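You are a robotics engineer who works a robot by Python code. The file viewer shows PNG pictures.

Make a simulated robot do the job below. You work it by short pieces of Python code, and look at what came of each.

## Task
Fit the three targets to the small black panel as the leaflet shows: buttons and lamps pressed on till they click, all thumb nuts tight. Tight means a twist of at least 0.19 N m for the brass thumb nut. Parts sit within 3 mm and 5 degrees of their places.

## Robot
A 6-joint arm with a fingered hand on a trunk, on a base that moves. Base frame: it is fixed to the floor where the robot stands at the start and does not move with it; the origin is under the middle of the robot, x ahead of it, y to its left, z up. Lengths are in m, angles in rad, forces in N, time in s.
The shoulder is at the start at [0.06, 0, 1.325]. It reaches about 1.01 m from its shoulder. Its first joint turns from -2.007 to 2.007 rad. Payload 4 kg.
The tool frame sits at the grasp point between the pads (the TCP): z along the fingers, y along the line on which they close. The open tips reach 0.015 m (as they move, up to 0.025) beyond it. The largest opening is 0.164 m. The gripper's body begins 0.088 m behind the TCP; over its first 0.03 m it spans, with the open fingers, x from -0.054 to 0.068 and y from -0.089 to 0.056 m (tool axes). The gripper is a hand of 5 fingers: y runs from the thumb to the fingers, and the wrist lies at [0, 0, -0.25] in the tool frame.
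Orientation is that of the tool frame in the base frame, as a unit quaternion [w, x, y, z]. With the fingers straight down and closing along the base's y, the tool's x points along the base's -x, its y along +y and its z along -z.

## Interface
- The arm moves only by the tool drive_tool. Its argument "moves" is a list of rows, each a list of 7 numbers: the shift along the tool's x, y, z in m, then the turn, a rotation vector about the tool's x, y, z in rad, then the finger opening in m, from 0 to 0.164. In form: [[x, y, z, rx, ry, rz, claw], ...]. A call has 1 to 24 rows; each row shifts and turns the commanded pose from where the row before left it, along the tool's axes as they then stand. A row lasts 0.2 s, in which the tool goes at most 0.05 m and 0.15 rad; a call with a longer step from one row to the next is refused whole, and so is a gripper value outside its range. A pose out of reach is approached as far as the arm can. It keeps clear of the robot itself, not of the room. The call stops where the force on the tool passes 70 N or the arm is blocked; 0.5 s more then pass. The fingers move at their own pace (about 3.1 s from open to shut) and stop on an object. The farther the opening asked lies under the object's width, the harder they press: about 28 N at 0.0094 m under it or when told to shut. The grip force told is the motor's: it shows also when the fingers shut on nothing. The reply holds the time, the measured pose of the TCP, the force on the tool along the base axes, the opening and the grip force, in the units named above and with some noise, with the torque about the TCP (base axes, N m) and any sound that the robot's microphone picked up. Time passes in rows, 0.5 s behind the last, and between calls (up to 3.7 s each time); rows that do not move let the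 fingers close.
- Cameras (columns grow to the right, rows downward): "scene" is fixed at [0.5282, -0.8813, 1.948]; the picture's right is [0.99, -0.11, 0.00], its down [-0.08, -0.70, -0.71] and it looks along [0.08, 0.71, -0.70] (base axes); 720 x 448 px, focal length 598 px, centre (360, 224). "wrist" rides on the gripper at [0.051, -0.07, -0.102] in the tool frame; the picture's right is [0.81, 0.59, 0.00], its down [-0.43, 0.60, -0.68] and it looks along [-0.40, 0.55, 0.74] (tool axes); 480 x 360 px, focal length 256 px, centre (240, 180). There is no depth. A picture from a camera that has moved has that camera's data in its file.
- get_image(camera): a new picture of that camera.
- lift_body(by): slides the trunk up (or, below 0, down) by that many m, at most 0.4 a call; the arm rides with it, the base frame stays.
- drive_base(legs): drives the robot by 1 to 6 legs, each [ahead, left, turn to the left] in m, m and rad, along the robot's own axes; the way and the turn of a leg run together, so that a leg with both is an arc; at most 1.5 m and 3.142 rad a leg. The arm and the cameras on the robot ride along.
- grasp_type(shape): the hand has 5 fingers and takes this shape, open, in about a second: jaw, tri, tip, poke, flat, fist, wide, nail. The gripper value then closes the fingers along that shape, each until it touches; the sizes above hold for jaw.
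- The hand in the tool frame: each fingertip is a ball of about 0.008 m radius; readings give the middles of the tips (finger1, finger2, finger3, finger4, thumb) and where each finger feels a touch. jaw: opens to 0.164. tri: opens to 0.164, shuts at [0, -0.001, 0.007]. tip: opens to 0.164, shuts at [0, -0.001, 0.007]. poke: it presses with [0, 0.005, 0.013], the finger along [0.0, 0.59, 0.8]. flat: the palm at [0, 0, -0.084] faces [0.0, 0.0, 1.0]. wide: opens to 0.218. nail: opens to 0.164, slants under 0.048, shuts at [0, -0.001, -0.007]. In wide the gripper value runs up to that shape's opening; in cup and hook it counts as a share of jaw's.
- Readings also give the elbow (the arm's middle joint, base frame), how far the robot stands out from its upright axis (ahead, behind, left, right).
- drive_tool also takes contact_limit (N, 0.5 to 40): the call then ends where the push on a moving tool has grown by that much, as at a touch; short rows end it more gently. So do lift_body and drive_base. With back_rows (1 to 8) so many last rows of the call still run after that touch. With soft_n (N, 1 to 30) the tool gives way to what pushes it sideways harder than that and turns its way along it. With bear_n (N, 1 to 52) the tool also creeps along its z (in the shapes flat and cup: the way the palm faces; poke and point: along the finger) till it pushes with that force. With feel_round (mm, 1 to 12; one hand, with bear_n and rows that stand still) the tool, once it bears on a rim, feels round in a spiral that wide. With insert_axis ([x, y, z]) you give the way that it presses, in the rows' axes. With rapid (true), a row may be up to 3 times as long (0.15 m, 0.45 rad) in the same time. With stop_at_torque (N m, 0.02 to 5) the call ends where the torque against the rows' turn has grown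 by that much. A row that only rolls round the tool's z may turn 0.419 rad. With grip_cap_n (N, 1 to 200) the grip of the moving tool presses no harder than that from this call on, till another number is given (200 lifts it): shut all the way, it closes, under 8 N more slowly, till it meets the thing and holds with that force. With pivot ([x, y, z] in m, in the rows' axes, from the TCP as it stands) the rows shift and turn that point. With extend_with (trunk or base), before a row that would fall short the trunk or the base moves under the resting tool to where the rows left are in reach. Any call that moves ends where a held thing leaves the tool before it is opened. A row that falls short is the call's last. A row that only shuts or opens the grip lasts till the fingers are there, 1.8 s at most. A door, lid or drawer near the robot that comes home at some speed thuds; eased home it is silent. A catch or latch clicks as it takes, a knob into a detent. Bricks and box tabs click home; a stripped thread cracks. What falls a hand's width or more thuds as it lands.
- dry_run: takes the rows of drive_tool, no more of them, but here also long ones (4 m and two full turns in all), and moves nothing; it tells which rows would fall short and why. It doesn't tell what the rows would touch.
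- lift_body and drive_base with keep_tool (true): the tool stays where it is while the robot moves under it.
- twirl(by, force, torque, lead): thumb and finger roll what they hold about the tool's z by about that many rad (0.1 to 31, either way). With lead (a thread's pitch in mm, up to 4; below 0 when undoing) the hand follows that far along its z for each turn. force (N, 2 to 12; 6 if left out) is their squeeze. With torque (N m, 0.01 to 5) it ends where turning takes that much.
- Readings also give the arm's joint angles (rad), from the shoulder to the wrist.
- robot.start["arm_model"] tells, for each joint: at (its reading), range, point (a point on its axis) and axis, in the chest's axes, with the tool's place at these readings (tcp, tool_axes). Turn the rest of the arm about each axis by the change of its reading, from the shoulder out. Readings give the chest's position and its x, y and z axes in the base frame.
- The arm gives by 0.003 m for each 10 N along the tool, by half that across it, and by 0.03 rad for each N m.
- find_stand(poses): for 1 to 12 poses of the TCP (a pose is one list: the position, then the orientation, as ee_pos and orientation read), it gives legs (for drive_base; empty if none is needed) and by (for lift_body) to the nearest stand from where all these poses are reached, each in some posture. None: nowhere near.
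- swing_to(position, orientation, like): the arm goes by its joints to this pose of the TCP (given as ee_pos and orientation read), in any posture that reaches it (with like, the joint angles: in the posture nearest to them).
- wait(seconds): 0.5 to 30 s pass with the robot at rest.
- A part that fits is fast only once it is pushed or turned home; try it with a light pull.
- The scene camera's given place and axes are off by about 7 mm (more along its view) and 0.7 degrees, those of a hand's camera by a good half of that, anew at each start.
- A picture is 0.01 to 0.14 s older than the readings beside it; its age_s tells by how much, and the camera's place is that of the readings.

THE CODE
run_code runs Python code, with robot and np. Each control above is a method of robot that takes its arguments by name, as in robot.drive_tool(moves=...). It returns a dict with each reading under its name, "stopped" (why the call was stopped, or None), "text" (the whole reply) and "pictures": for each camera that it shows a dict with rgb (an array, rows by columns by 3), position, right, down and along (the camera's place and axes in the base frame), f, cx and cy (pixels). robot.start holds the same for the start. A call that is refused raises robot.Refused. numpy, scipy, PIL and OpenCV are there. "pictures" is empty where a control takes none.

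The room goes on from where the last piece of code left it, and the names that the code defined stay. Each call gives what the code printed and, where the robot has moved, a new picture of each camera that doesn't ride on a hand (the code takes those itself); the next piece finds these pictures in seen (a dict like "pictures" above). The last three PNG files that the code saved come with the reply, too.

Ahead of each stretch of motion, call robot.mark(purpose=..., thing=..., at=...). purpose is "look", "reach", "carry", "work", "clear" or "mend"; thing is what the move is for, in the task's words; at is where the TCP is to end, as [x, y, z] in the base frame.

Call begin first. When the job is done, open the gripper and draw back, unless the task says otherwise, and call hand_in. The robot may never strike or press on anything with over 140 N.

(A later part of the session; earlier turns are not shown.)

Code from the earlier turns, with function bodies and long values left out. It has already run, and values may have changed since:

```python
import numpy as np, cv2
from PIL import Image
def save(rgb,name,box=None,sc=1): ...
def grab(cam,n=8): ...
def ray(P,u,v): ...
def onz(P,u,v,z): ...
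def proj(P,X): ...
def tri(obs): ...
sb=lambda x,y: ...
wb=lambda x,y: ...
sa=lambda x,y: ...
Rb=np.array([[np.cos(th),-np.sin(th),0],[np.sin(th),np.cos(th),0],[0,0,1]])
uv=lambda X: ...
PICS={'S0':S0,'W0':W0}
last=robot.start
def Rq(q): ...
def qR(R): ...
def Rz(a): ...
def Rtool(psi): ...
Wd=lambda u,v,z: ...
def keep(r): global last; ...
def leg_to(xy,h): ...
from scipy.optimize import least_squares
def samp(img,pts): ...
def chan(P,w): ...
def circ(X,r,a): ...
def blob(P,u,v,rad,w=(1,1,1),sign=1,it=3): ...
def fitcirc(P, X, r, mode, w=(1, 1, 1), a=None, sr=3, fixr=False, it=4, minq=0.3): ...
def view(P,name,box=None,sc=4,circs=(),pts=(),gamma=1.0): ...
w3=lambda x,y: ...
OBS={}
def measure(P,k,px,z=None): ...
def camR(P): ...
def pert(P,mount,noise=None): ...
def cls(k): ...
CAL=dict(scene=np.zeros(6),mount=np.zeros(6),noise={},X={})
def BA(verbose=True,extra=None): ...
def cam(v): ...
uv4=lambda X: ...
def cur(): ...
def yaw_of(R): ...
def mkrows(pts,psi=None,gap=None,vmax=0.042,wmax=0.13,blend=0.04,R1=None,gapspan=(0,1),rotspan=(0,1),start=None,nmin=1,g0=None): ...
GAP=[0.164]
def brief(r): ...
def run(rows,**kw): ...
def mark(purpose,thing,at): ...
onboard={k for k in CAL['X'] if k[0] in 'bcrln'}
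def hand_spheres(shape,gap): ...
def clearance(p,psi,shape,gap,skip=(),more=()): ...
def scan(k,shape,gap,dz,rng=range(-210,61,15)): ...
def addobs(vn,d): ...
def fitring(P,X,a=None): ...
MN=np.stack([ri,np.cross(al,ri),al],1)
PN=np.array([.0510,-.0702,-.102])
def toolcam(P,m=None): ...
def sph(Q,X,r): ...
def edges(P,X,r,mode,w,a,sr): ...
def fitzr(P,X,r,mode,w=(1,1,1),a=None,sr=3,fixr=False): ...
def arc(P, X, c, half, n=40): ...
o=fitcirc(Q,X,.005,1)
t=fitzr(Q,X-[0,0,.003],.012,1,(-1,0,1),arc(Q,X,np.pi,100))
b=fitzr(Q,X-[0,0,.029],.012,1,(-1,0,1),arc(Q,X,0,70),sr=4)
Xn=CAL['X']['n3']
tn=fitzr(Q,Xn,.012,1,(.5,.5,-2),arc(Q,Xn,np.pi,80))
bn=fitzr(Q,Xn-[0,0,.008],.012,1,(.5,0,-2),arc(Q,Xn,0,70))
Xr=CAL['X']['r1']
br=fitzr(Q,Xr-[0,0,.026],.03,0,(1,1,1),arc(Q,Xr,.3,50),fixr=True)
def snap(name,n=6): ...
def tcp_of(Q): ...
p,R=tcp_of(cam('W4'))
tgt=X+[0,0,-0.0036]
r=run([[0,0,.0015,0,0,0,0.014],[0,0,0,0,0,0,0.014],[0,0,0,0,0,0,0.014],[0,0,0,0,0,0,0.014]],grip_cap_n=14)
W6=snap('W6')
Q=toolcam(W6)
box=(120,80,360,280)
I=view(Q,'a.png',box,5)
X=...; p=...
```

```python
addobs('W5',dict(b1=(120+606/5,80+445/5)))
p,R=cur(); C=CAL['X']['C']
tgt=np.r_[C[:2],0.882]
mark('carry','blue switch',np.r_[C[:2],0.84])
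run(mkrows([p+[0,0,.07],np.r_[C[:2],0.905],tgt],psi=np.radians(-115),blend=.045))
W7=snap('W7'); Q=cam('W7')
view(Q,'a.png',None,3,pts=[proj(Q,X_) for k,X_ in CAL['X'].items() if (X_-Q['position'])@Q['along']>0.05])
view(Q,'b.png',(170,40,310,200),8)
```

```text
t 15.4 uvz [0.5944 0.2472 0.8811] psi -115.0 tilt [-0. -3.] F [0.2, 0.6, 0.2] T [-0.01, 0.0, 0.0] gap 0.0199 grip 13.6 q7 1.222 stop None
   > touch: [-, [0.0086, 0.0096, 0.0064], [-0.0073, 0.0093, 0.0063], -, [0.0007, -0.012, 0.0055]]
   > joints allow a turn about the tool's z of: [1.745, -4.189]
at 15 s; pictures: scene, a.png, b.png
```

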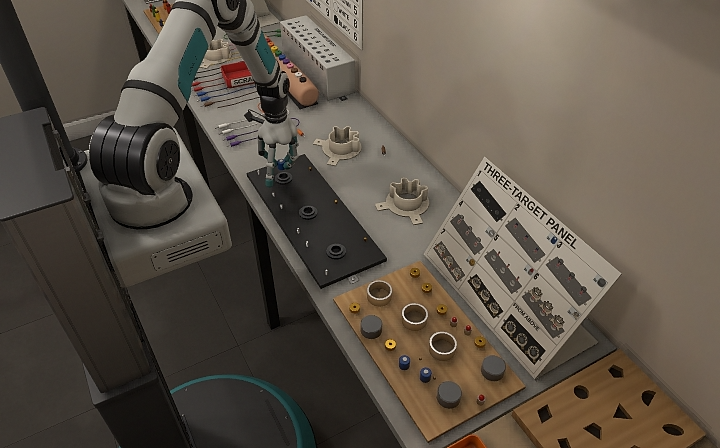

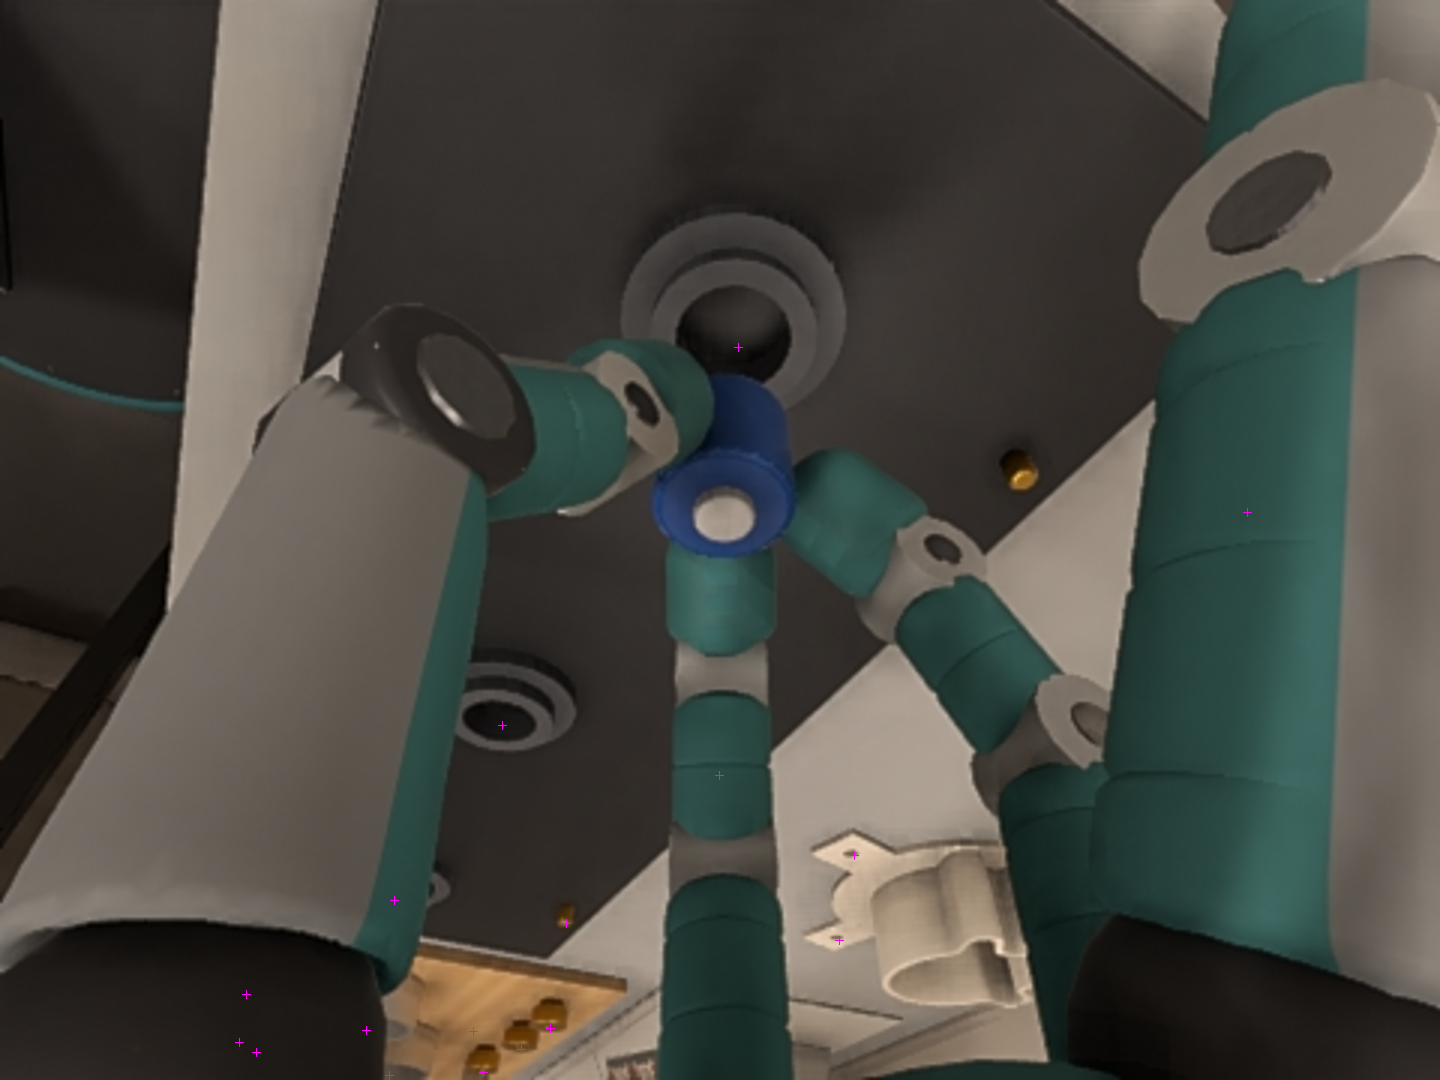

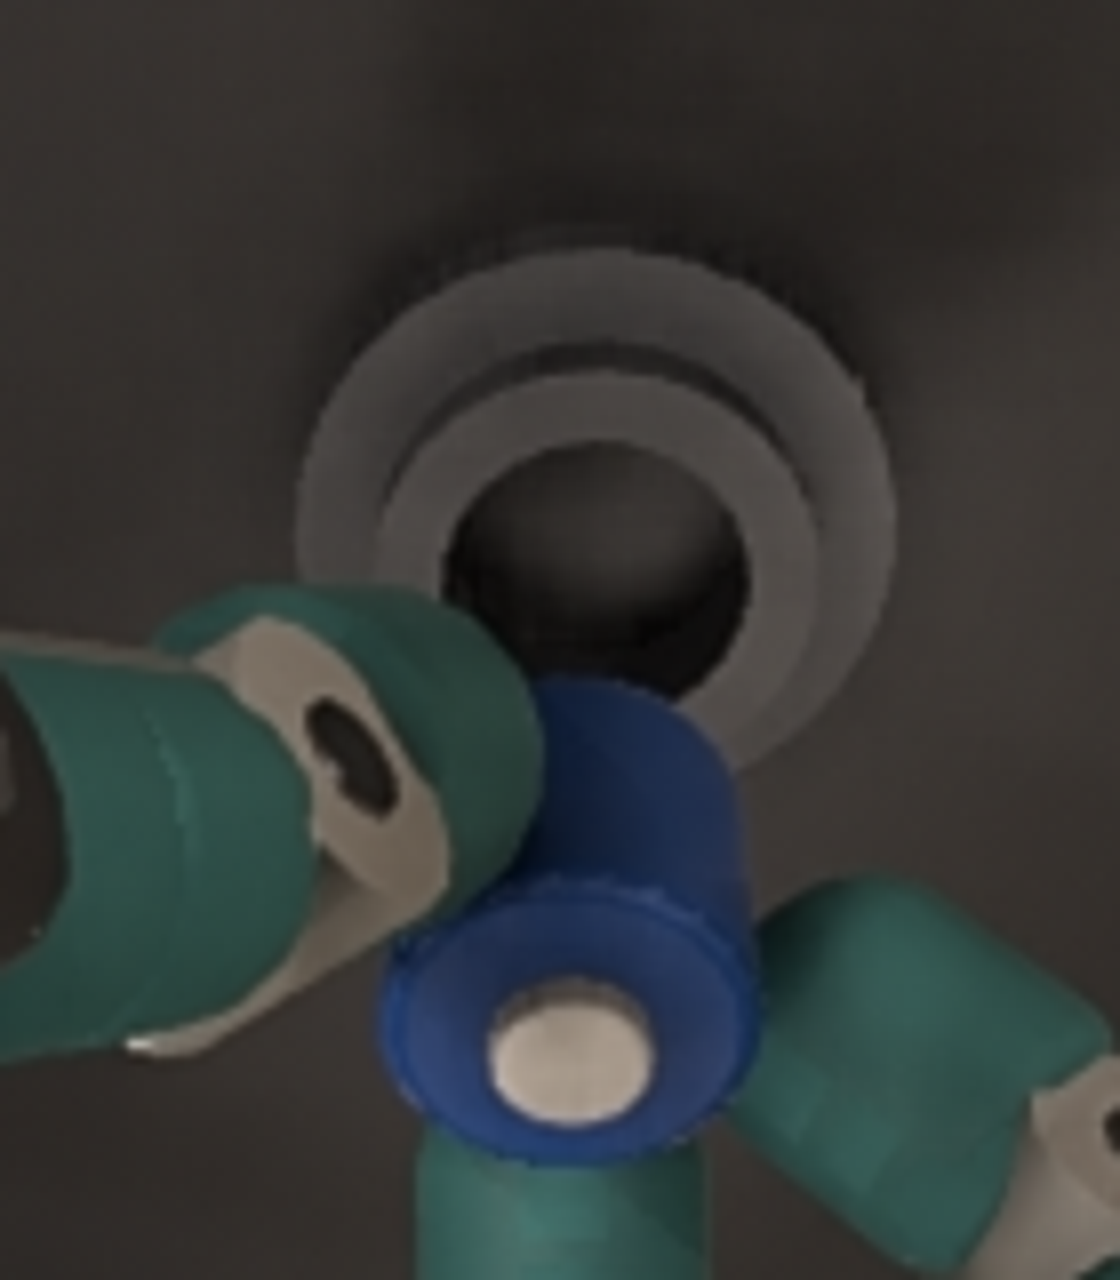

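```python
Q=cam('W7'); C=CAL['X']['C']
Xc=onz(Q,170+597/8,40+580/8,C[2])
o=fitcirc(Q,Xc,.0126,-1,a=arc(Q,Xc,0,170,80),sr=3); print(o['r'],o['rms'],o['n'],uv4(o['X']))
aa=arc(Q,Xc,0,180,120); pp=proj(Q,circ(Xc,.0126,aa)); keepm=(pp[:,1]<113)|(pp[:,0]>257)&(pp[:,1]<126)
o=fitcirc(Q,o['X'],.0126,-1,a=aa[keepm],sr=2); print(o['r'],o['rms'],o['n'],uv4(o['X'])); OBS['W7','C']=o['px']
Xb=onz(Q,*w3(499,721),C[2]); ob=fitcirc(Q,Xb,.0126,-1,sr=2); print(ob['r'],ob['rms']); OBS['W7','B']=ob['px']
addobs('W7',dict(h1a=w3(851,853),h1b=w3(837,938)))
BA()
Q=cam('W7'); C=CAL['X']['C']; print('C',uv4(C),uv4(CAL['X']['B']),uv4(CAL['X']['A']))
c2=fitzr(Q,C,.018,1,a=arc(Q,C,0,70),sr=2); c3=fitzr(Q,C-[0,0,.006],.0255,1,a=arc(Q,C,0,100),sr=3); c4=fitzr(Q,C-[0,0,.012],.0255,-1,a=arc(Q,C,0,50),sr=2,fixr=True); print(c2,c3,c4)
Xp=onz(Q,*w3(1020,477),.825); op=fitcirc(Q,Xp,.003,1,w=(1,.5,-1)); print('pin',op['r'],uv4(op['X']),uv4(CAL['X']['pC']))
p,R=tcp_of(Q); print('tcp',uv4(p))
def held_circle(Q,px,r_known,mode,w,a=None,z0=None,sr=3):
    p,R=tcp_of(Q); z=p[2] if z0 is None else z0
    X=onz(Q,*px,z); o=fitcirc(Q,X,r_known,mode,w=w,a=a,sr=sr)
    X=Q['position']+(o['X']-Q['position'])*r_known/o['r']
    return X,o
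Xh,oh=held_circle(Q,(170+572/8,40+1058/8),.0049,1,(1,.5,0)); print('plunger in tool',R.T@(Xh-p),oh['rms'])
for z in(-.007,-.006,-.005,-.004):
    X=onz(Q,*oh['px'],p[2]-z); t=fitzr(Q,X-[0,0,.0035],.0118,1,(-.5,-1,1),arc(Q,X,np.pi,70)); b=fitzr(Q,X-[0,0,.025],.0118,1,(-1,0,1),arc(Q,X,-.4,30),fixr=True); print(z,(R.T@(X-p)).round(4),(R.T@(t[0]-p)).round(4),t[1:],(R.T@(b[0]-p)).round(4))
view(Q,'b.png',(170,40,370,200),6,circs=[(C,.0126),c2[:2],c3[:2],t[:2],b[:2],(op['X'],op['r'])],gamma=.7)
```

```text
0.012536338056889926 0.09983274810339716 60 [0.5957 0.2486 0.8298]
0.012541465993179896 0.08640252439504147 76 [0.5957 0.2486 0.8298]
0.012348568956915395 0.10133615614822036
cost 13.7 n 236
scene [-3.3 -2.2 -6.2  1.  -2.5 -1.3] [2.  2.1 1.9 3.1 3.6 3.7]
mount [-0.2  0.2  6.4 -1.   2.8  3.7] [1.4 1.6 1.6 0.8 2.5 2.7]
W0 [ 0.2  0.  -0.2  0.1 -0.5  0.2]
W2 [-0.1 -0.2  0.3 -0.1  0.4 -0.1]
W3 [ 0.1 -0.1  0.4 -0.1  0.2  0.2]
W4 [ 0.1  0.3 -0.5  0.2 -0.7 -0. ]
W5 [ 0.3  0.3  0.  -0.5  0.6 -0.6]
W7 [-0.1 -0.6 -0.1  0.3 -0.1  0.3]
{'b': (0.8404, 3.7), 'c': (0.8375, 3.8), 'h': (0.8073, 3.8), 'l': (0.834, 3.8), 'n': (0.8285, 3.7), 'p': (0.8252, 4.0), 'r': (0.8398, 3.7), 'sock': (0.8296, 3.7)}
C [0.5958 0.2486 0.8296] [0.5959 0.0833 0.8296] [ 0.596  -0.0817  0.8296]
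(array([0.45081236, 0.46205473, 0.82940934]), np.float64(0.0182050259771951), 0.09993952445688434) (array([0.45081236, 0.46205473, 0.8237702 ]), np.float64(0.025200733289990316), 0.08811928104316102) (array([0.45081236, 0.46205473, 0.82133278]), 0.0255, 0.2805811188796371)
pin 0.0031919936307193914 [0.683  0.2482 0.825 ] [0.6807 0.2478 0.8252]
tcp [0.5941 0.2471 0.8819]
plunger in tool [-0.00067242  0.00057456 -0.00572854] 0.08252274900508928
-0.007 [-0.     -0.0003 -0.007 ] [-0.     -0.0003 -0.0044] (np.float64(0.011120018158245756), 0.1891347794597669) [ 0.0001 -0.0003  0.0184]
-0.006 [-0.0005  0.0004 -0.006 ] [-0.0005  0.0004 -0.0034] (np.float64(0.011249849147760936), 0.18913470268978425) [-0.0004  0.0004  0.02  ]
-0.005 [-0.001   0.0011 -0.005 ] [-0.001   0.0011 -0.0024] (np.float64(0.011347348308292985), 0.1886643401674085) [-0.0009  0.0011  0.0215]
-0.004 [-0.0015  0.0018 -0.004 ] [-0.0015  0.0018 -0.0014] (np.float64(0.011467660184450626), 0.18774703052289576) [-0.0014  0.0018  0.023 ]
at 15 s; pictures: b.png
```

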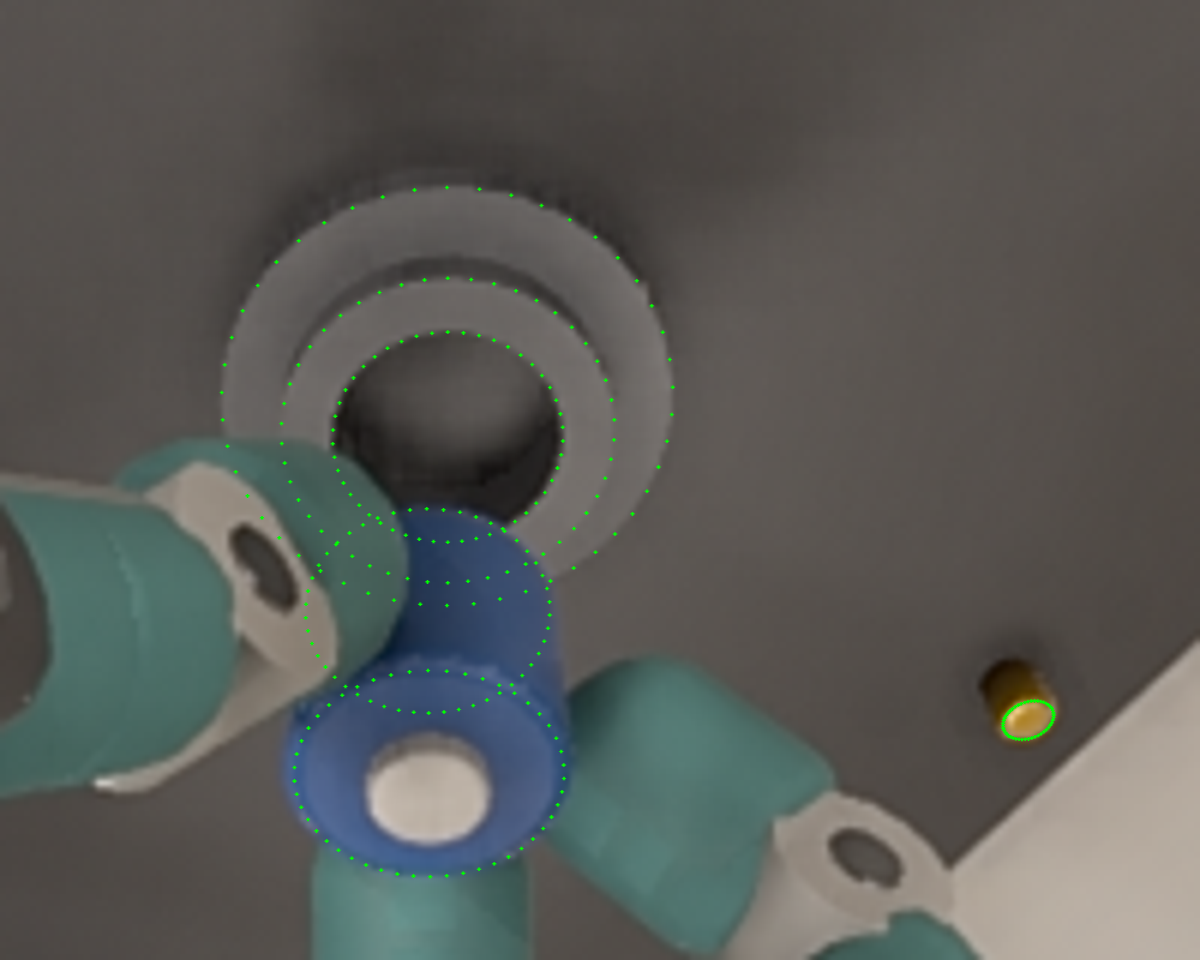

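```python
off=np.array([-.0005,.0004,0]); Rt=Rtool(np.radians(-115))
tgt=np.r_[C[:2],0.853]-Rt@off
run(mkrows([tgt],psi=np.radians(-115),start=(p,R),vmax=.015))
W8=snap('W8'); Q=cam('W8'); p,R=tcp_of(Q)
def sock_meas(Q,X0,lim=95):
    a=fitcirc(Q,X0,.0182,1,a=arc(Q,X0,-.5,50),sr=3,fixr=True); b=fitcirc(Q,X0-[0,0,.0058],.0252,1,a=arc(Q,X0,-.5,65),sr=3,fixr=True)
    return a,b
a,b=sock_meas(Q,C); print(uv4(a['X']),uv4(b['X']),a['rms'],b['rms'],uv4(p))
o=fitcirc(Q,p+R@[-.0005,.0004,-.006],.0049,1,w=(1,.5,0)); print(uv4(o['X']),o['r'])
view(Q,'b.png',(170,70,310,200),8,circs=[(a['X'],.0182),(a['X'],.0125),(b['X'],.0252),(o['X'],o['r']),(o['X']-[0,0,.0255],.0118,(255,255,0))],gamma=.7)
```

```text
t 16.6 uvz [0.5982 0.2515 0.8512] psi -115.0 tilt [0. 3.] F [-0.6, -0.5, -0.7] T [0.0, -0.01, 0.01] gap 0.0199 grip 13.8 q7 1.216 stop None
   > touch: [-, [0.0061, 0.0097, 0.006], [-0.0069, 0.0105, 0.0062], -, [0.0, -0.0115, 0.0057]]
   > joints allow a turn about the tool's z of: [1.745, -4.189]
[0.5974 0.2483 0.8296] [0.5963 0.2484 0.8238] 0.29325152801129495 0.09870643247910729 [0.5978 0.2503 0.8518]
[0.598  0.2494 0.8578] 0.004878900161656168
at 17 s; pictures: scene, b.png
```

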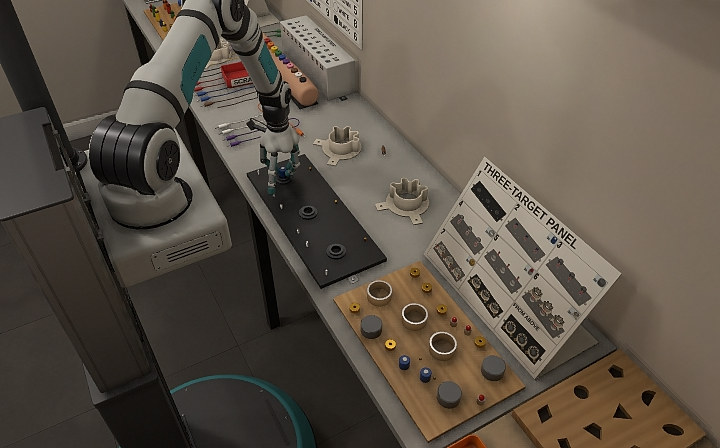

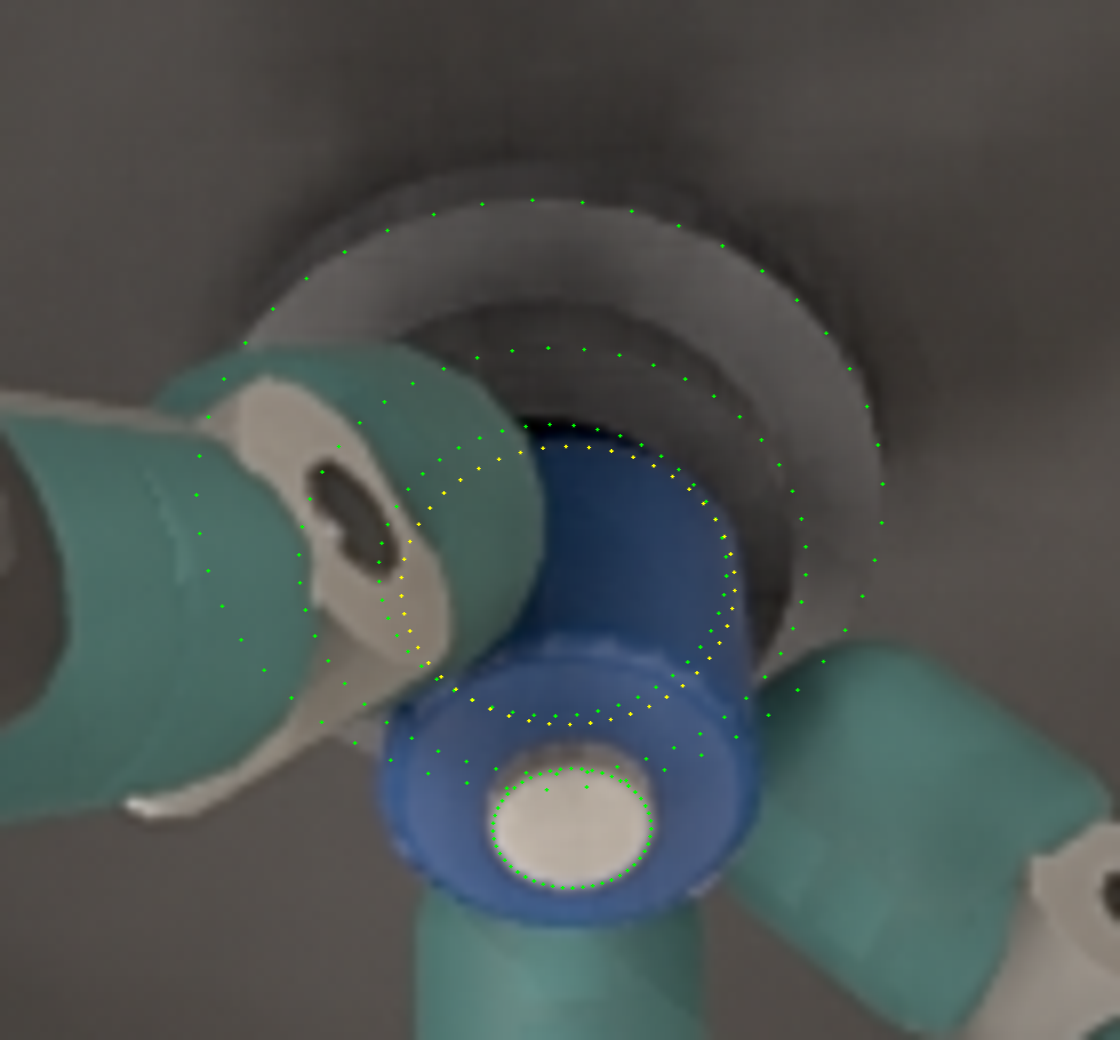

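```python
def rel(steps,gap=None):
    R=cur()[1]; R=Rtool(yaw_of(R)); g=GAP[0] if gap is None else gap
    return [[*map(float,R.T@np.array(s,float)),0.,0.,0.,float(g)] for s in steps]
d=b['X']-o['X']; d[2]=0
mark('work','blue switch',np.r_[C[:2],0.838])
r=run(rel([d,[0,0,-.002],[0,0,-.003],[0,0,-.003],[0,0,-.003],[0,0,-.003]]),contact_limit=6)
W9=snap('W9'); Q=cam('W9'); p,R=tcp_of(Q)
a,b=sock_meas(Q,C); print(uv4(a['X']),uv4(b['X']),a['rms'],b['rms'],uv4(p))
o=fitcirc(Q,p+R@[-.0005,.0004,-.006],.0049,1,w=(1,.5,0)); print(uv4(o['X']),o['r'])
view(Q,'b.png',(170,70,310,200),8,circs=[(b['X'],.0252),(o['X'],o['r'])],gamma=.7)
```

```text
t 18.5 uvz [0.5964 0.2511 0.8414] psi -115.0 tilt [0. 3.] F [1.0, -0.9, 0.1] T [0.0, 0.04, 0.03] gap 0.0203 grip 14.1 q7 1.22 stop stopped in row 6: the force on the tool changed by as much as was asked; the commanded pose now lies on the row's line, as far along as the tool got
   > touch: [-, [0.0071, 0.01, 0.0069], [-0.0069, 0.0096, 0.0058], -, [-0.0006, -0.0115, 0.0061]]
   > joints allow a turn about the tool's z of: [1.745, -4.189]
   > stopped in row 6: the force on the tool changed by as much as was asked; the commanded pose now lies on the row's line, as far along as the tool got
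[0.5937 0.2498 0.8296] [0.5962 0.2488 0.8238] 0.31460964072111314 0.1005710311942255 [0.5963 0.2502 0.8417]
[0.5965 0.2493 0.8477] 0.004945311994806856
at 18 s; pictures: scene, b.png
```

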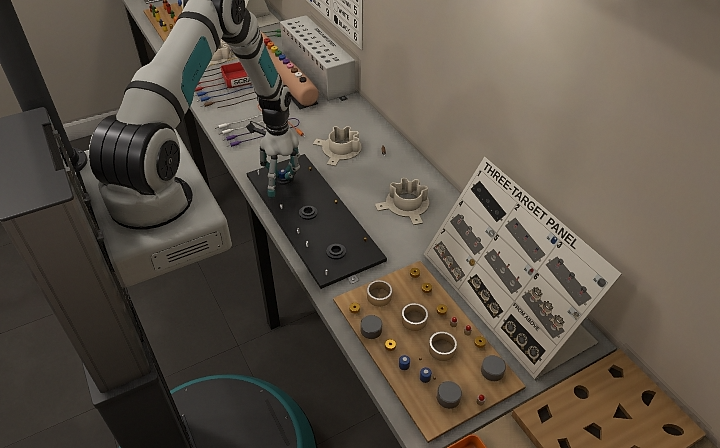

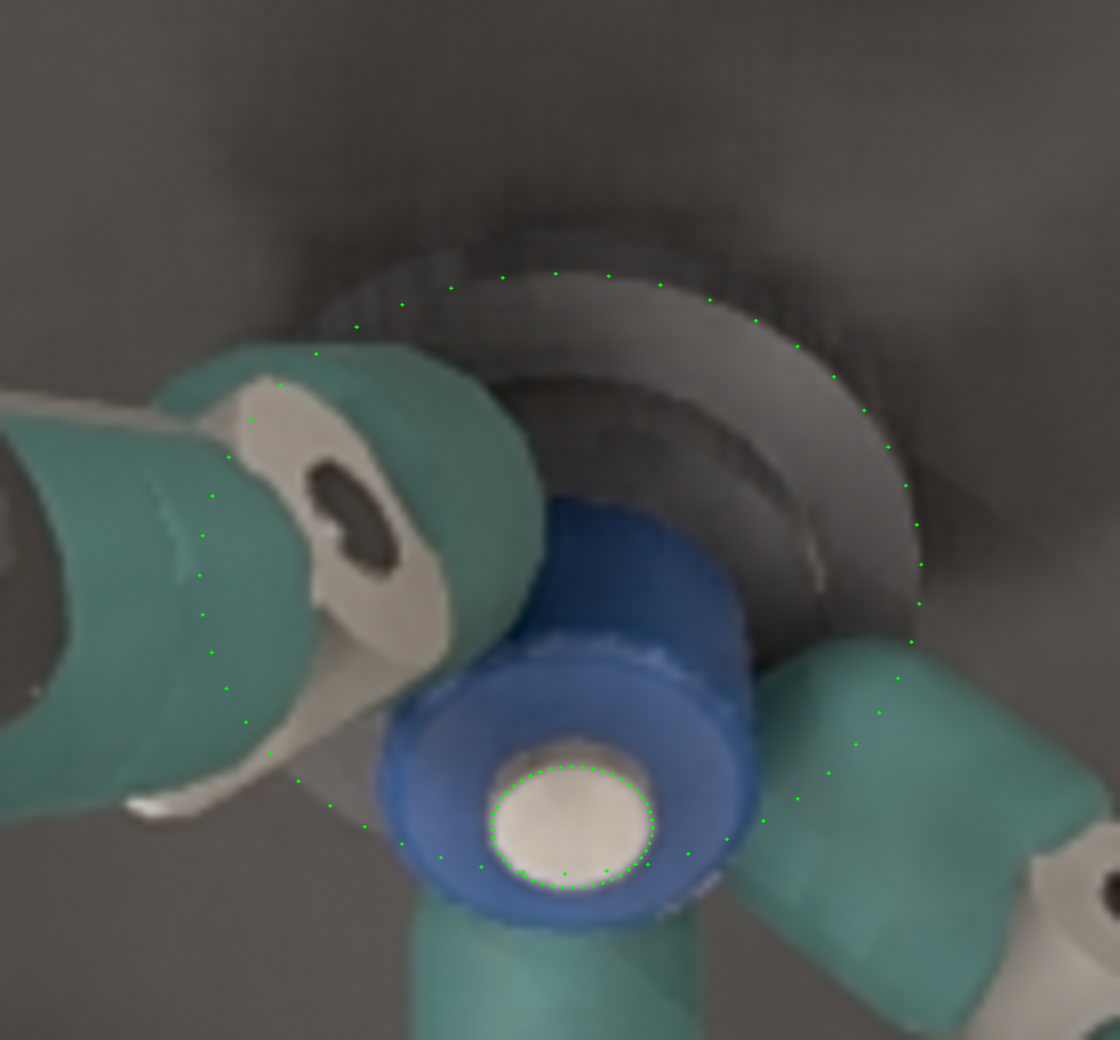

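```python
mark('clear','blue switch',np.r_[C[:2],0.843])
r=run(rel([[0,0,.001],[0,0,0]],gap=0.038))
W10=snap('W10'); Q=cam('W10'); p,R=tcp_of(Q); print(last['fingertips'])
a,b=sock_meas(Q,C); print(uv4(b['X']),b['rms'],uv4(p))
view(Q,'b.png',(170,70,310,200),8,circs=[(b['X'],.0252)]+[(np.r_[b['X'][:2],z],.0049) for z in(.8477,.840)],gamma=.7)
```

```text
t 20.8 uvz [0.5963 0.249  0.8428] psi -115.0 tilt [0. 3.] F [-0.2, -0.7, -0.3] T [-0.02, 0.0, 0.01] gap 0.0385 grip 0.0 q7 1.216 stop None
   > joints allow a turn about the tool's z of: [1.745, -4.189]
[[0.1125, -0.0365, -0.0107], [0.0159, 0.0222, 0.0073], [-0.0157, 0.0226, 0.0059], [-0.1126, -0.0376, -0.0107], [0.0006, -0.0263, 0.0067]]
[0.596  0.2487 0.8238] 0.1074613685215002 [0.5958 0.2494 0.8428]
at 21 s; pictures: scene, b.png
```

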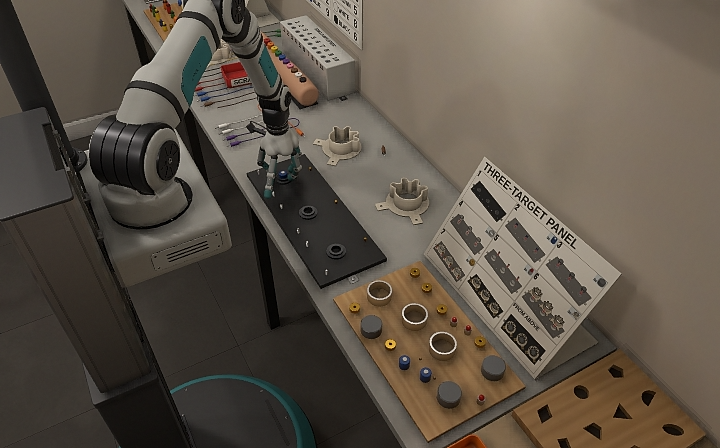

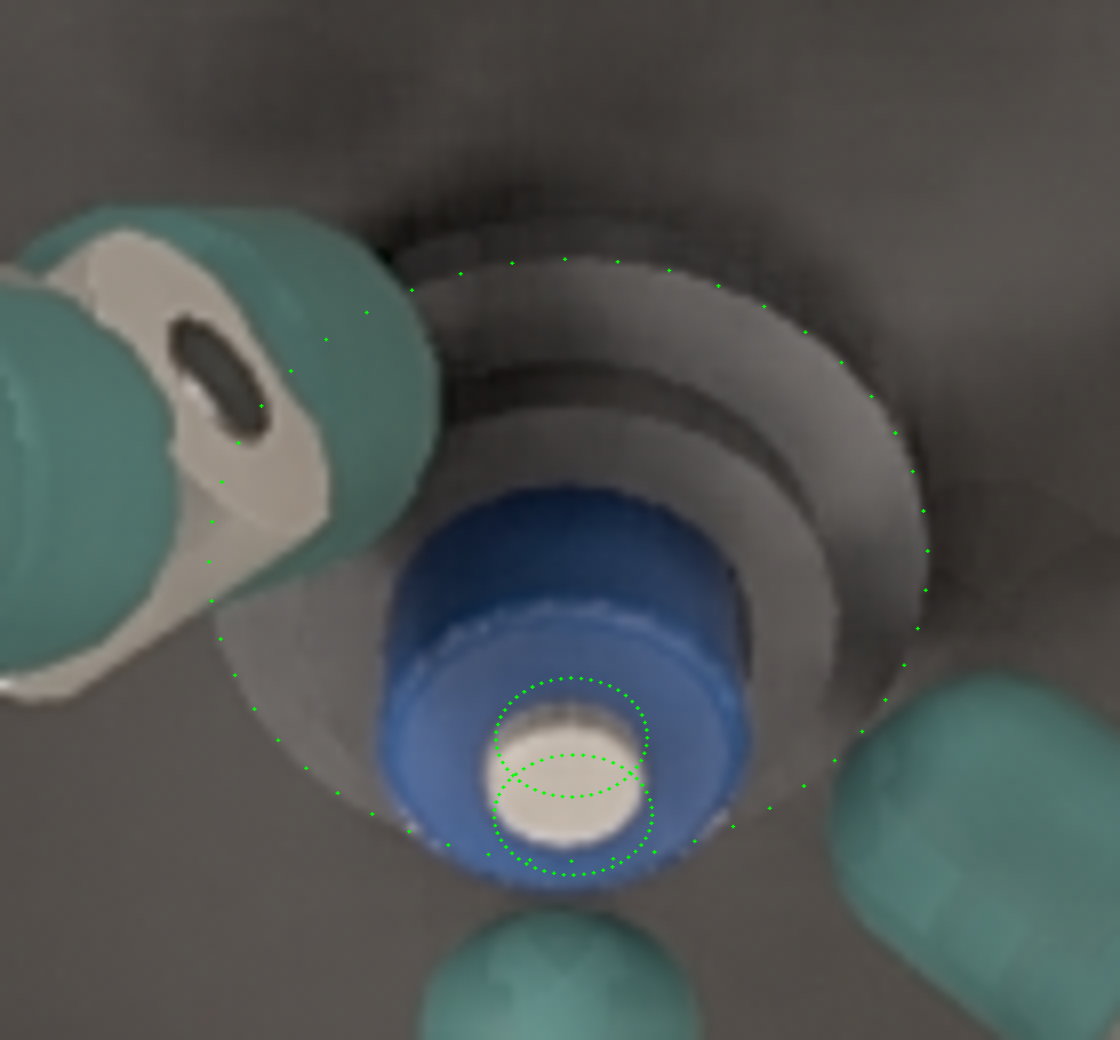

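```python
Xb=b['X']
c4=fitzr(Q,Xb-[0,0,.006],.0252,-1,a=arc(Q,Xb,0,35),sr=2,fixr=True); print('ring base',c4)
c5=fitzr(Q,Xb,.0182,-1,a=arc(Q,Xb,-.4,35),sr=2,fixr=True); print('collar base',c5)
pl=fitzr(Q,np.r_[Xb[:2],.845],.0049,1,w=(1,.5,0)); print('plunger',pl)
def line_pts(P,p0,p1,w=(1,1,1),mode=0,sr=3,n=30):
    im=chan(P,w); p0=np.array(p0,float);p1=np.array(p1,float); d=(p1-p0)/np.linalg.norm(p1-p0); nn=np.array([d[1],-d[0]])
    p=p0+np.linspace(0,1,n)[:,None]*(p1-p0); s=np.arange(-sr,sr+.01,.1); pts=p[:,None]+nn*s[None,:,None]
    g=samp(im,pts-nn*.6)-samp(im,pts+nn*.6); g=np.abs(g) if mode==0 else g*mode
    return p+nn*s[g.argmax(1)][:,None]
# far edge of the panel (top edge, seen from above in W7 and W2), far edge of the board (W3, W4, W2)
for nm,obs in {'panel far':[('W7',w3(1000,540),w3(1140,412)),('W7',w3(560,950),w3(660,857)),('W2',w3(800,540),w3(1020,778)),('S0',sb(250,135),sb(520,480))],
               'board far':[('W4',w3(1045,356),w3(945,465)),('W3',w3(600,497),w3(920,459)),('W2',w3(330,237),w3(630,498)),('S0',sb(700,550),sb(1080,1005))]}.items():
    E=[(cam(v),line_pts(cam(v),a_,b_,w=(1,1,1) if nm[0]=='p' else (1,0,-1))) for v,a_,b_ in obs]
    def res(x): return np.concatenate([[ (lambda U:(U[0]-x[0]-x[1]*U[1])*1e3)(onz(Qq,*e,x[2])@Rb) for e in ee] for Qq,ee in E])
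    o_=least_squares(res,[.7,0,.815],loss='cauchy',f_scale=.3); print(nm,o_.x,np.median(np.abs(o_.fun)))
```

```text
ring base (array([0.45097205, 0.46229544, 0.81594523]), 0.0252, 0.3151942371403809)
collar base (array([0.45097205, 0.46229544, 0.82376539]), 0.0182, 0.10140791461419071)
plunger (array([0.45097205, 0.46229544, 0.84491185]), np.float64(0.004728699311916854), 0.4889152535046789)
panel far [7.00151869e-01 4.10623007e-05 8.16623415e-01] 0.11884106531571333
board far [ 0.77149575 -0.00157567  0.81281826] 0.07994315827480761
at 21 s; pictures: none, as the robot has not moved
```

```python
onboard.discard('b1')
scan('b3','tri',.038,0,range(-180,31,15))
PSI=[np.radians(-115)]
def go(pts,psi=None,gap=None,p0=None,**kw):
    p=cur()[0] if p0 is None else p0
    psi=PSI[0] if psi is None else np.radians(psi)
    rk={k:kw.pop(k) for k in list(kw) if k in('contact_limit','grip_cap_n','extend_with')}
    tail=kw.pop('tail',[])
    rows=mkrows(pts,psi=psi,gap=gap,start=(p,Rtool(PSI[0])),**kw); PSI[0]=psi
    return run(rows+tail,**rk)
def full(v,name='a.png',sc=3,gamma=1.):
    Q=cam(v); view(Q,name,None,sc,pts=[proj(Q,X_) for k,X_ in CAL['X'].items() if (X_-Q['position'])@Q['along']>0.05],gamma=gamma)
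X=CAL['X']['b2']; p,R=tcp_of(Q)
mark('reach','blue switch',X)
go([p+[0,0,.065],X+[0,0,.07],X+[0,0,.04]],psi=-75,gap=.038,p0=p,blend=.04)
snap('W11'); full('W11')
```

```text
b3 -180 [(0.0056, 'c2'), (0.0036, 'r3')]
b3 -165 [(0.001, 'b2'), (0.0011, 'r3')]
b3 -150 [(-0.0, 'b2'), (0.009, 'r3')]
b3 -135 [(0.0024, 'c2'), (0.0023, 'r2')]
b3 -120 [(0.0028, 'c2'), (0.0088, 'r2')]
b3 -105 [(0.0066, 'c2'), (0.0151, 'n2')]
b3 -90 [(0.0131, 'r3'), (0.0119, 'n2')]
b3 -75 [(0.0163, 'r3'), (0.0239, 'n2')]
b3 -60 [(0.0192, 'b2'), (0.0212, 'c2')]
b3 -45 [(0.0109, 'b2'), (0.0083, 'l3')]
b3 -30 [(0.0039, 'b2'), (0.0095, 'l3')]
b3 -15 [(0.0, 'b2'), (0.0107, 'c3')]
b3 0 [(0.0009, 'b2'), (0.0064, 'c3')]
b3 15 [(0.0022, 'c2'), (0.0244, 'c3')]
b3 30 [(0.0039, 'c2'), (0.0084, 'r3')]
t 26.1 uvz [ 0.5755 -0.4461  0.8794] psi -75.3 tilt [4. 3.] F [-1.1, 0.1, -0.8] T [0.02, -0.01, 0.0] gap 0.0384 grip 0.0 q7 -0.939 stop None
   > joints allow a turn about the tool's z of: [3.84, -2.094]
at 26 s; pictures: scene, a.png
```

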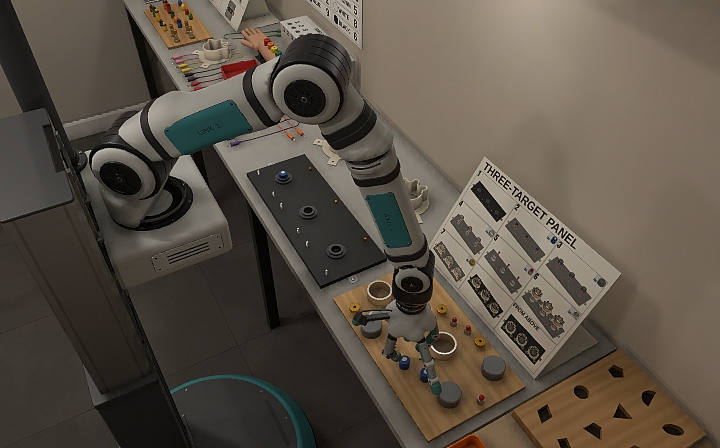

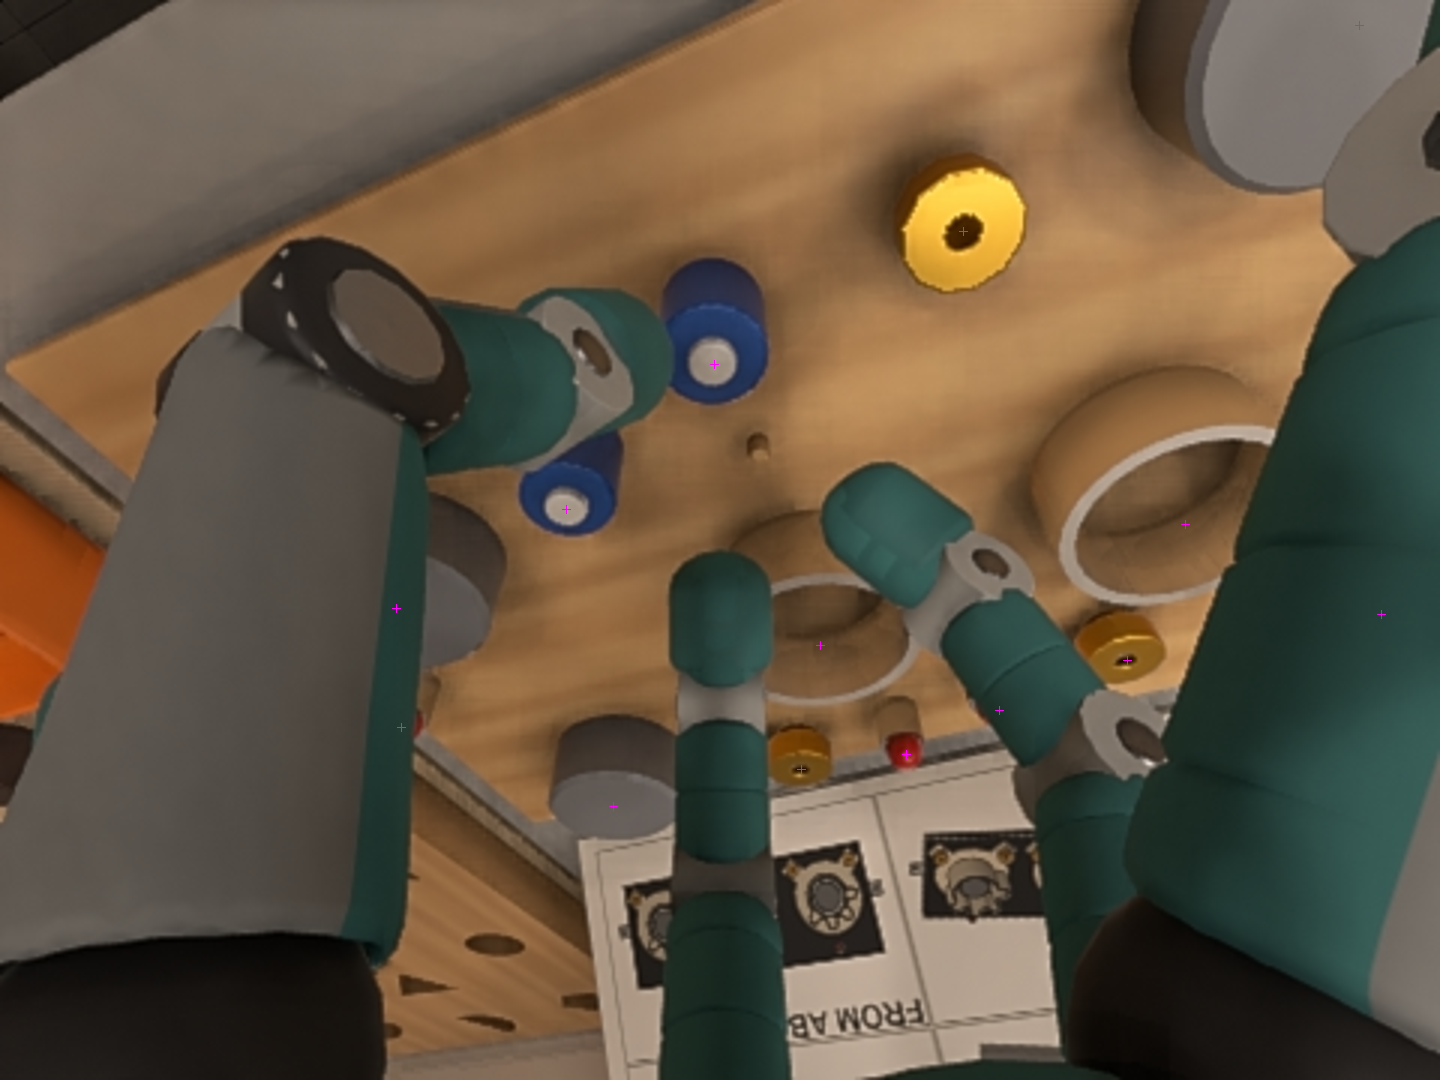

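```python
addobs('W11',dict(b2=None,b3=None,n2=None,n5=None,n6=None,l2=None)); BA(False)
def still(n,gap=None): return [[0.,0.,0.,0.,0.,0.,float(GAP[0] if gap is None else gap)]]*n
p,R=tcp_of(cam('W11')); X=CAL['X']['b2']; print(uv4(p),uv4(X))
tgt=X+[0,0,-.003]
go([tgt+[0,0,.02],tgt],p0=p,vmax=.02,tail=still(3,.014),grip_cap_n=14)
snap('W12'); Q=cam('W12'); p,R=tcp_of(Q)
Xh,oh=held_circle(Q,proj(Q,p+R@[0,0,-.003]),.0049,1,(1,.5,0)); print('plunger in tool',R.T@(Xh-p),oh['rms'],'by height',R.T@(onz(Q,*oh['px'],X[2])-p))
view(Q,'a.png',(170,70,310,200),6,circs=[(Xh,.0049)])
```

```text
[ 0.5752 -0.4462  0.8795] [ 0.5724 -0.4473  0.8405]
t 29.1 uvz [ 0.5726 -0.4485  0.8377] psi -75.2 tilt [4. 3.] F [0.3, 0.1, -0.1] T [0.03, -0.01, 0.0] gap 0.0207 grip 13.8 q7 -0.951 stop None
   > mean force: [-0.03, 0.18, 0.14]
   > touch: [-, [0.0069, 0.0106, 0.0063], [-0.0084, 0.0085, 0.0063], -, [0.0001, -0.0117, 0.0061]]
   > joints allow a turn about the tool's z of: [3.84, -2.094]
plunger in tool [-0.00064349 -0.00058212 -0.00263387] 0.10599910433953041 by height [-0.00080431 -0.00035926 -0.00230409]
at 29 s; pictures: scene, a.png
```

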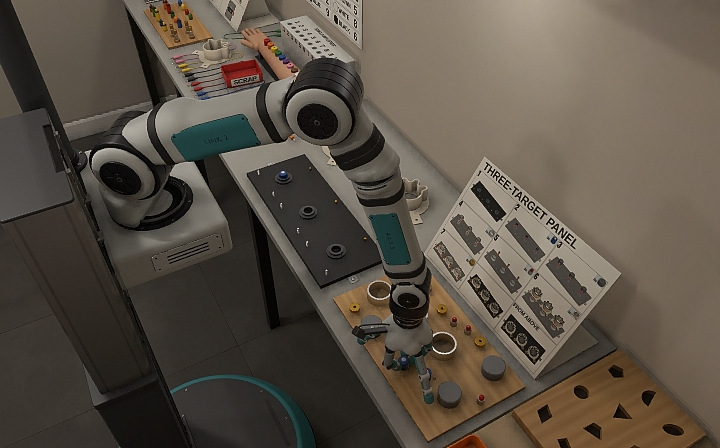

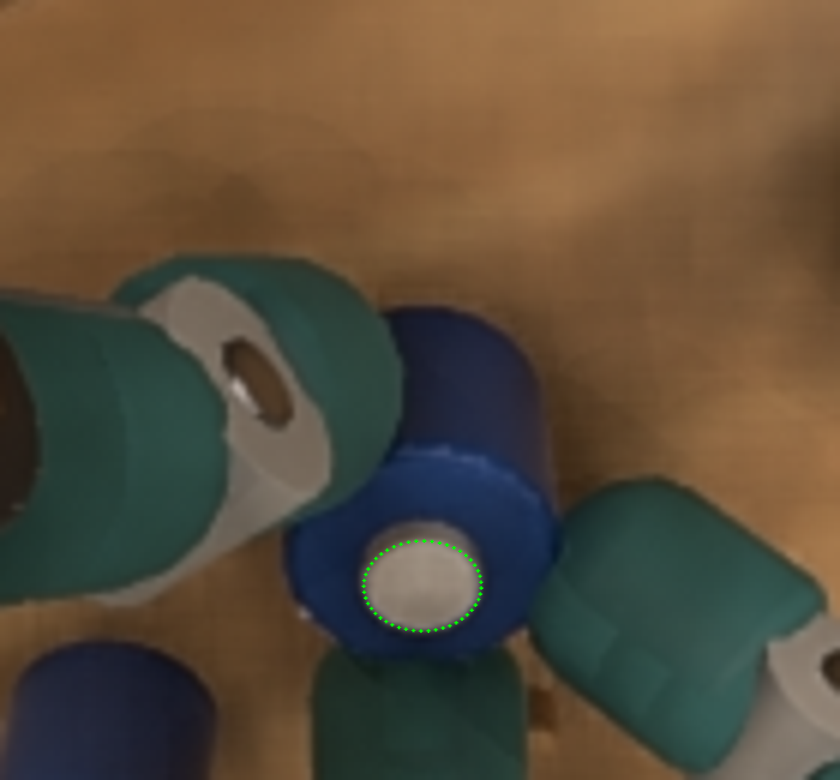

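```python
onboard.discard('b2'); off=np.array([-.0007,-.0005,-.0026]); S=CAL['X']['B']
mark('carry','blue switch',np.r_[S[:2],0.843])
T=np.r_[S[:2],0.864]-Rtool(PSI[0])@[off[0],off[1],0]
go([p+[0,0,.065],np.r_[T[:2],0.90],T],p0=p,blend=.04)
def sock_align(v,S,zt,r_=.0049,w=(1,.5,0)):
    Q=cam(v); p,R=tcp_of(Q)
    b=fitcirc(Q,S-[0,0,.0058],.0252,1,a=arc(Q,S,-.3,70),sr=5,fixr=True)
    o=fitcirc(Q,p+R@[0,0,zt],r_,1,w=w,sr=4)
    d=b['X']-o['X']; d[2]=0
    print('socket',uv4(b['X']),round(b['rms'],2),'part',uv4(o['X']),round(o['r'],4),'tcp',uv4(p),'d',uv4(d))
    view(Q,'a.png',(170,50,310,200),6,circs=[(b['X'],.0252),(o['X'],o['r'])],gamma=.7)
    return d,p
snap('W13'); d,p=sock_align('W13',S,off[2])
```

```text
t 33.7 uvz [0.5975 0.0839 0.8651] psi -75.2 tilt [4. 0.] F [-0.3, -0.2, 0.1] T [0.0, 0.0, 0.02] gap 0.0206 grip 13.9 q7 0.278 stop None
   > touch: [-, [0.0073, 0.0092, 0.0057], [-0.0071, 0.0093, 0.0062], -, [0.0003, -0.0119, 0.0067]]
   > joints allow a turn about the tool's z of: [2.793, -3.316]
socket [0.5969 0.0832 0.8238] 0.1 part [0.596  0.0829 0.8673] 0.0049 tcp [0.5967 0.0838 0.8647] d [0.0009 0.0004 0.    ]
at 34 s; pictures: scene, a.png
```

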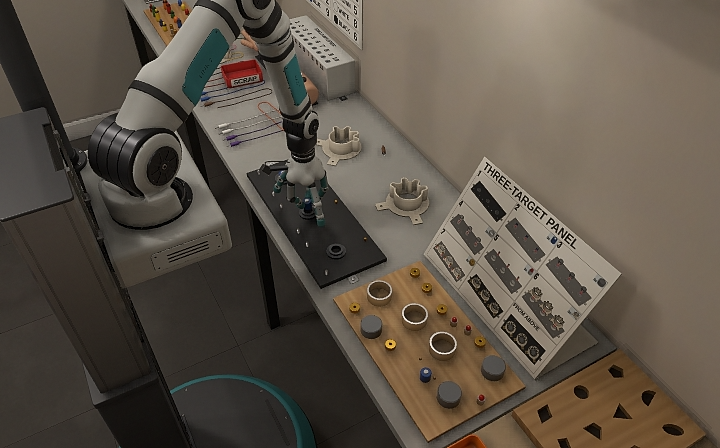

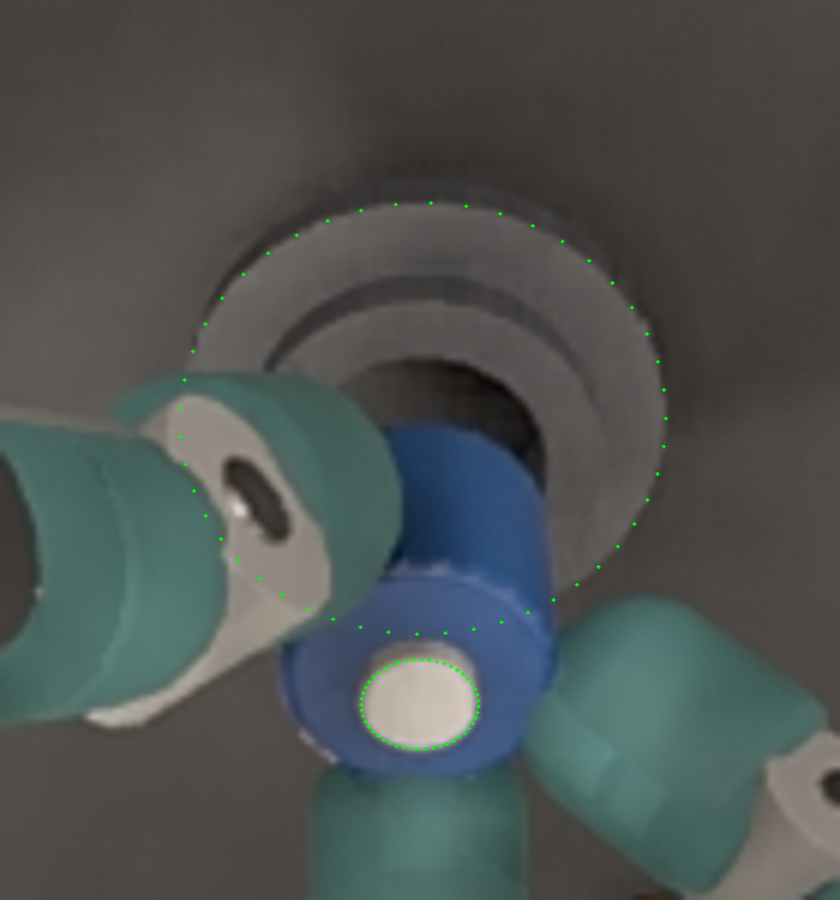

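```python
def rel(steps,gap=None):
    R=Rtool(PSI[0]); g=GAP[0] if gap is None else gap
    return [[*map(float,R.T@np.array(s,float)),0.,0.,0.,float(g)] for s in steps]
def down(dist,step=.005): 
    n=int(np.ceil(dist/step)); return [[0,0,-dist/n]]*n
mark('work','blue switch',np.r_[S[:2],0.842])
r=run(rel([d+[0,0,-.004]]+down(p[2]-.004-.839)),contact_limit=6)
snap('W14'); sock_align('W14',S,off[2])
```

```text
t 35.8 uvz [0.5982 0.0833 0.8423] psi -75.2 tilt [4. 0.] F [0.1, 0.2, 1.4] T [0.03, 0.02, -0.02] gap 0.0201 grip 14.3 q7 0.272 stop stopped in row 6: the force on the tool changed by as much as was asked; the commanded pose now lies on the row's line, as far along as the tool got
   > touch: [-, [0.0066, 0.0089, 0.0058], [-0.0077, 0.0092, 0.0061], -, [-0.0003, -0.0129, 0.006]]
   > joints allow a turn about the tool's z of: [2.793, -3.316]
   > stopped in row 6: the force on the tool changed by as much as was asked; the commanded pose now lies on the row's line, as far along as the tool got
socket [0.5964 0.0836 0.8238] 0.08 part [0.5965 0.0826 0.8443] 0.0049 tcp [0.5976 0.0837 0.8417] d [-0.0001  0.0011  0.    ]
at 36 s; pictures: scene, a.png
```

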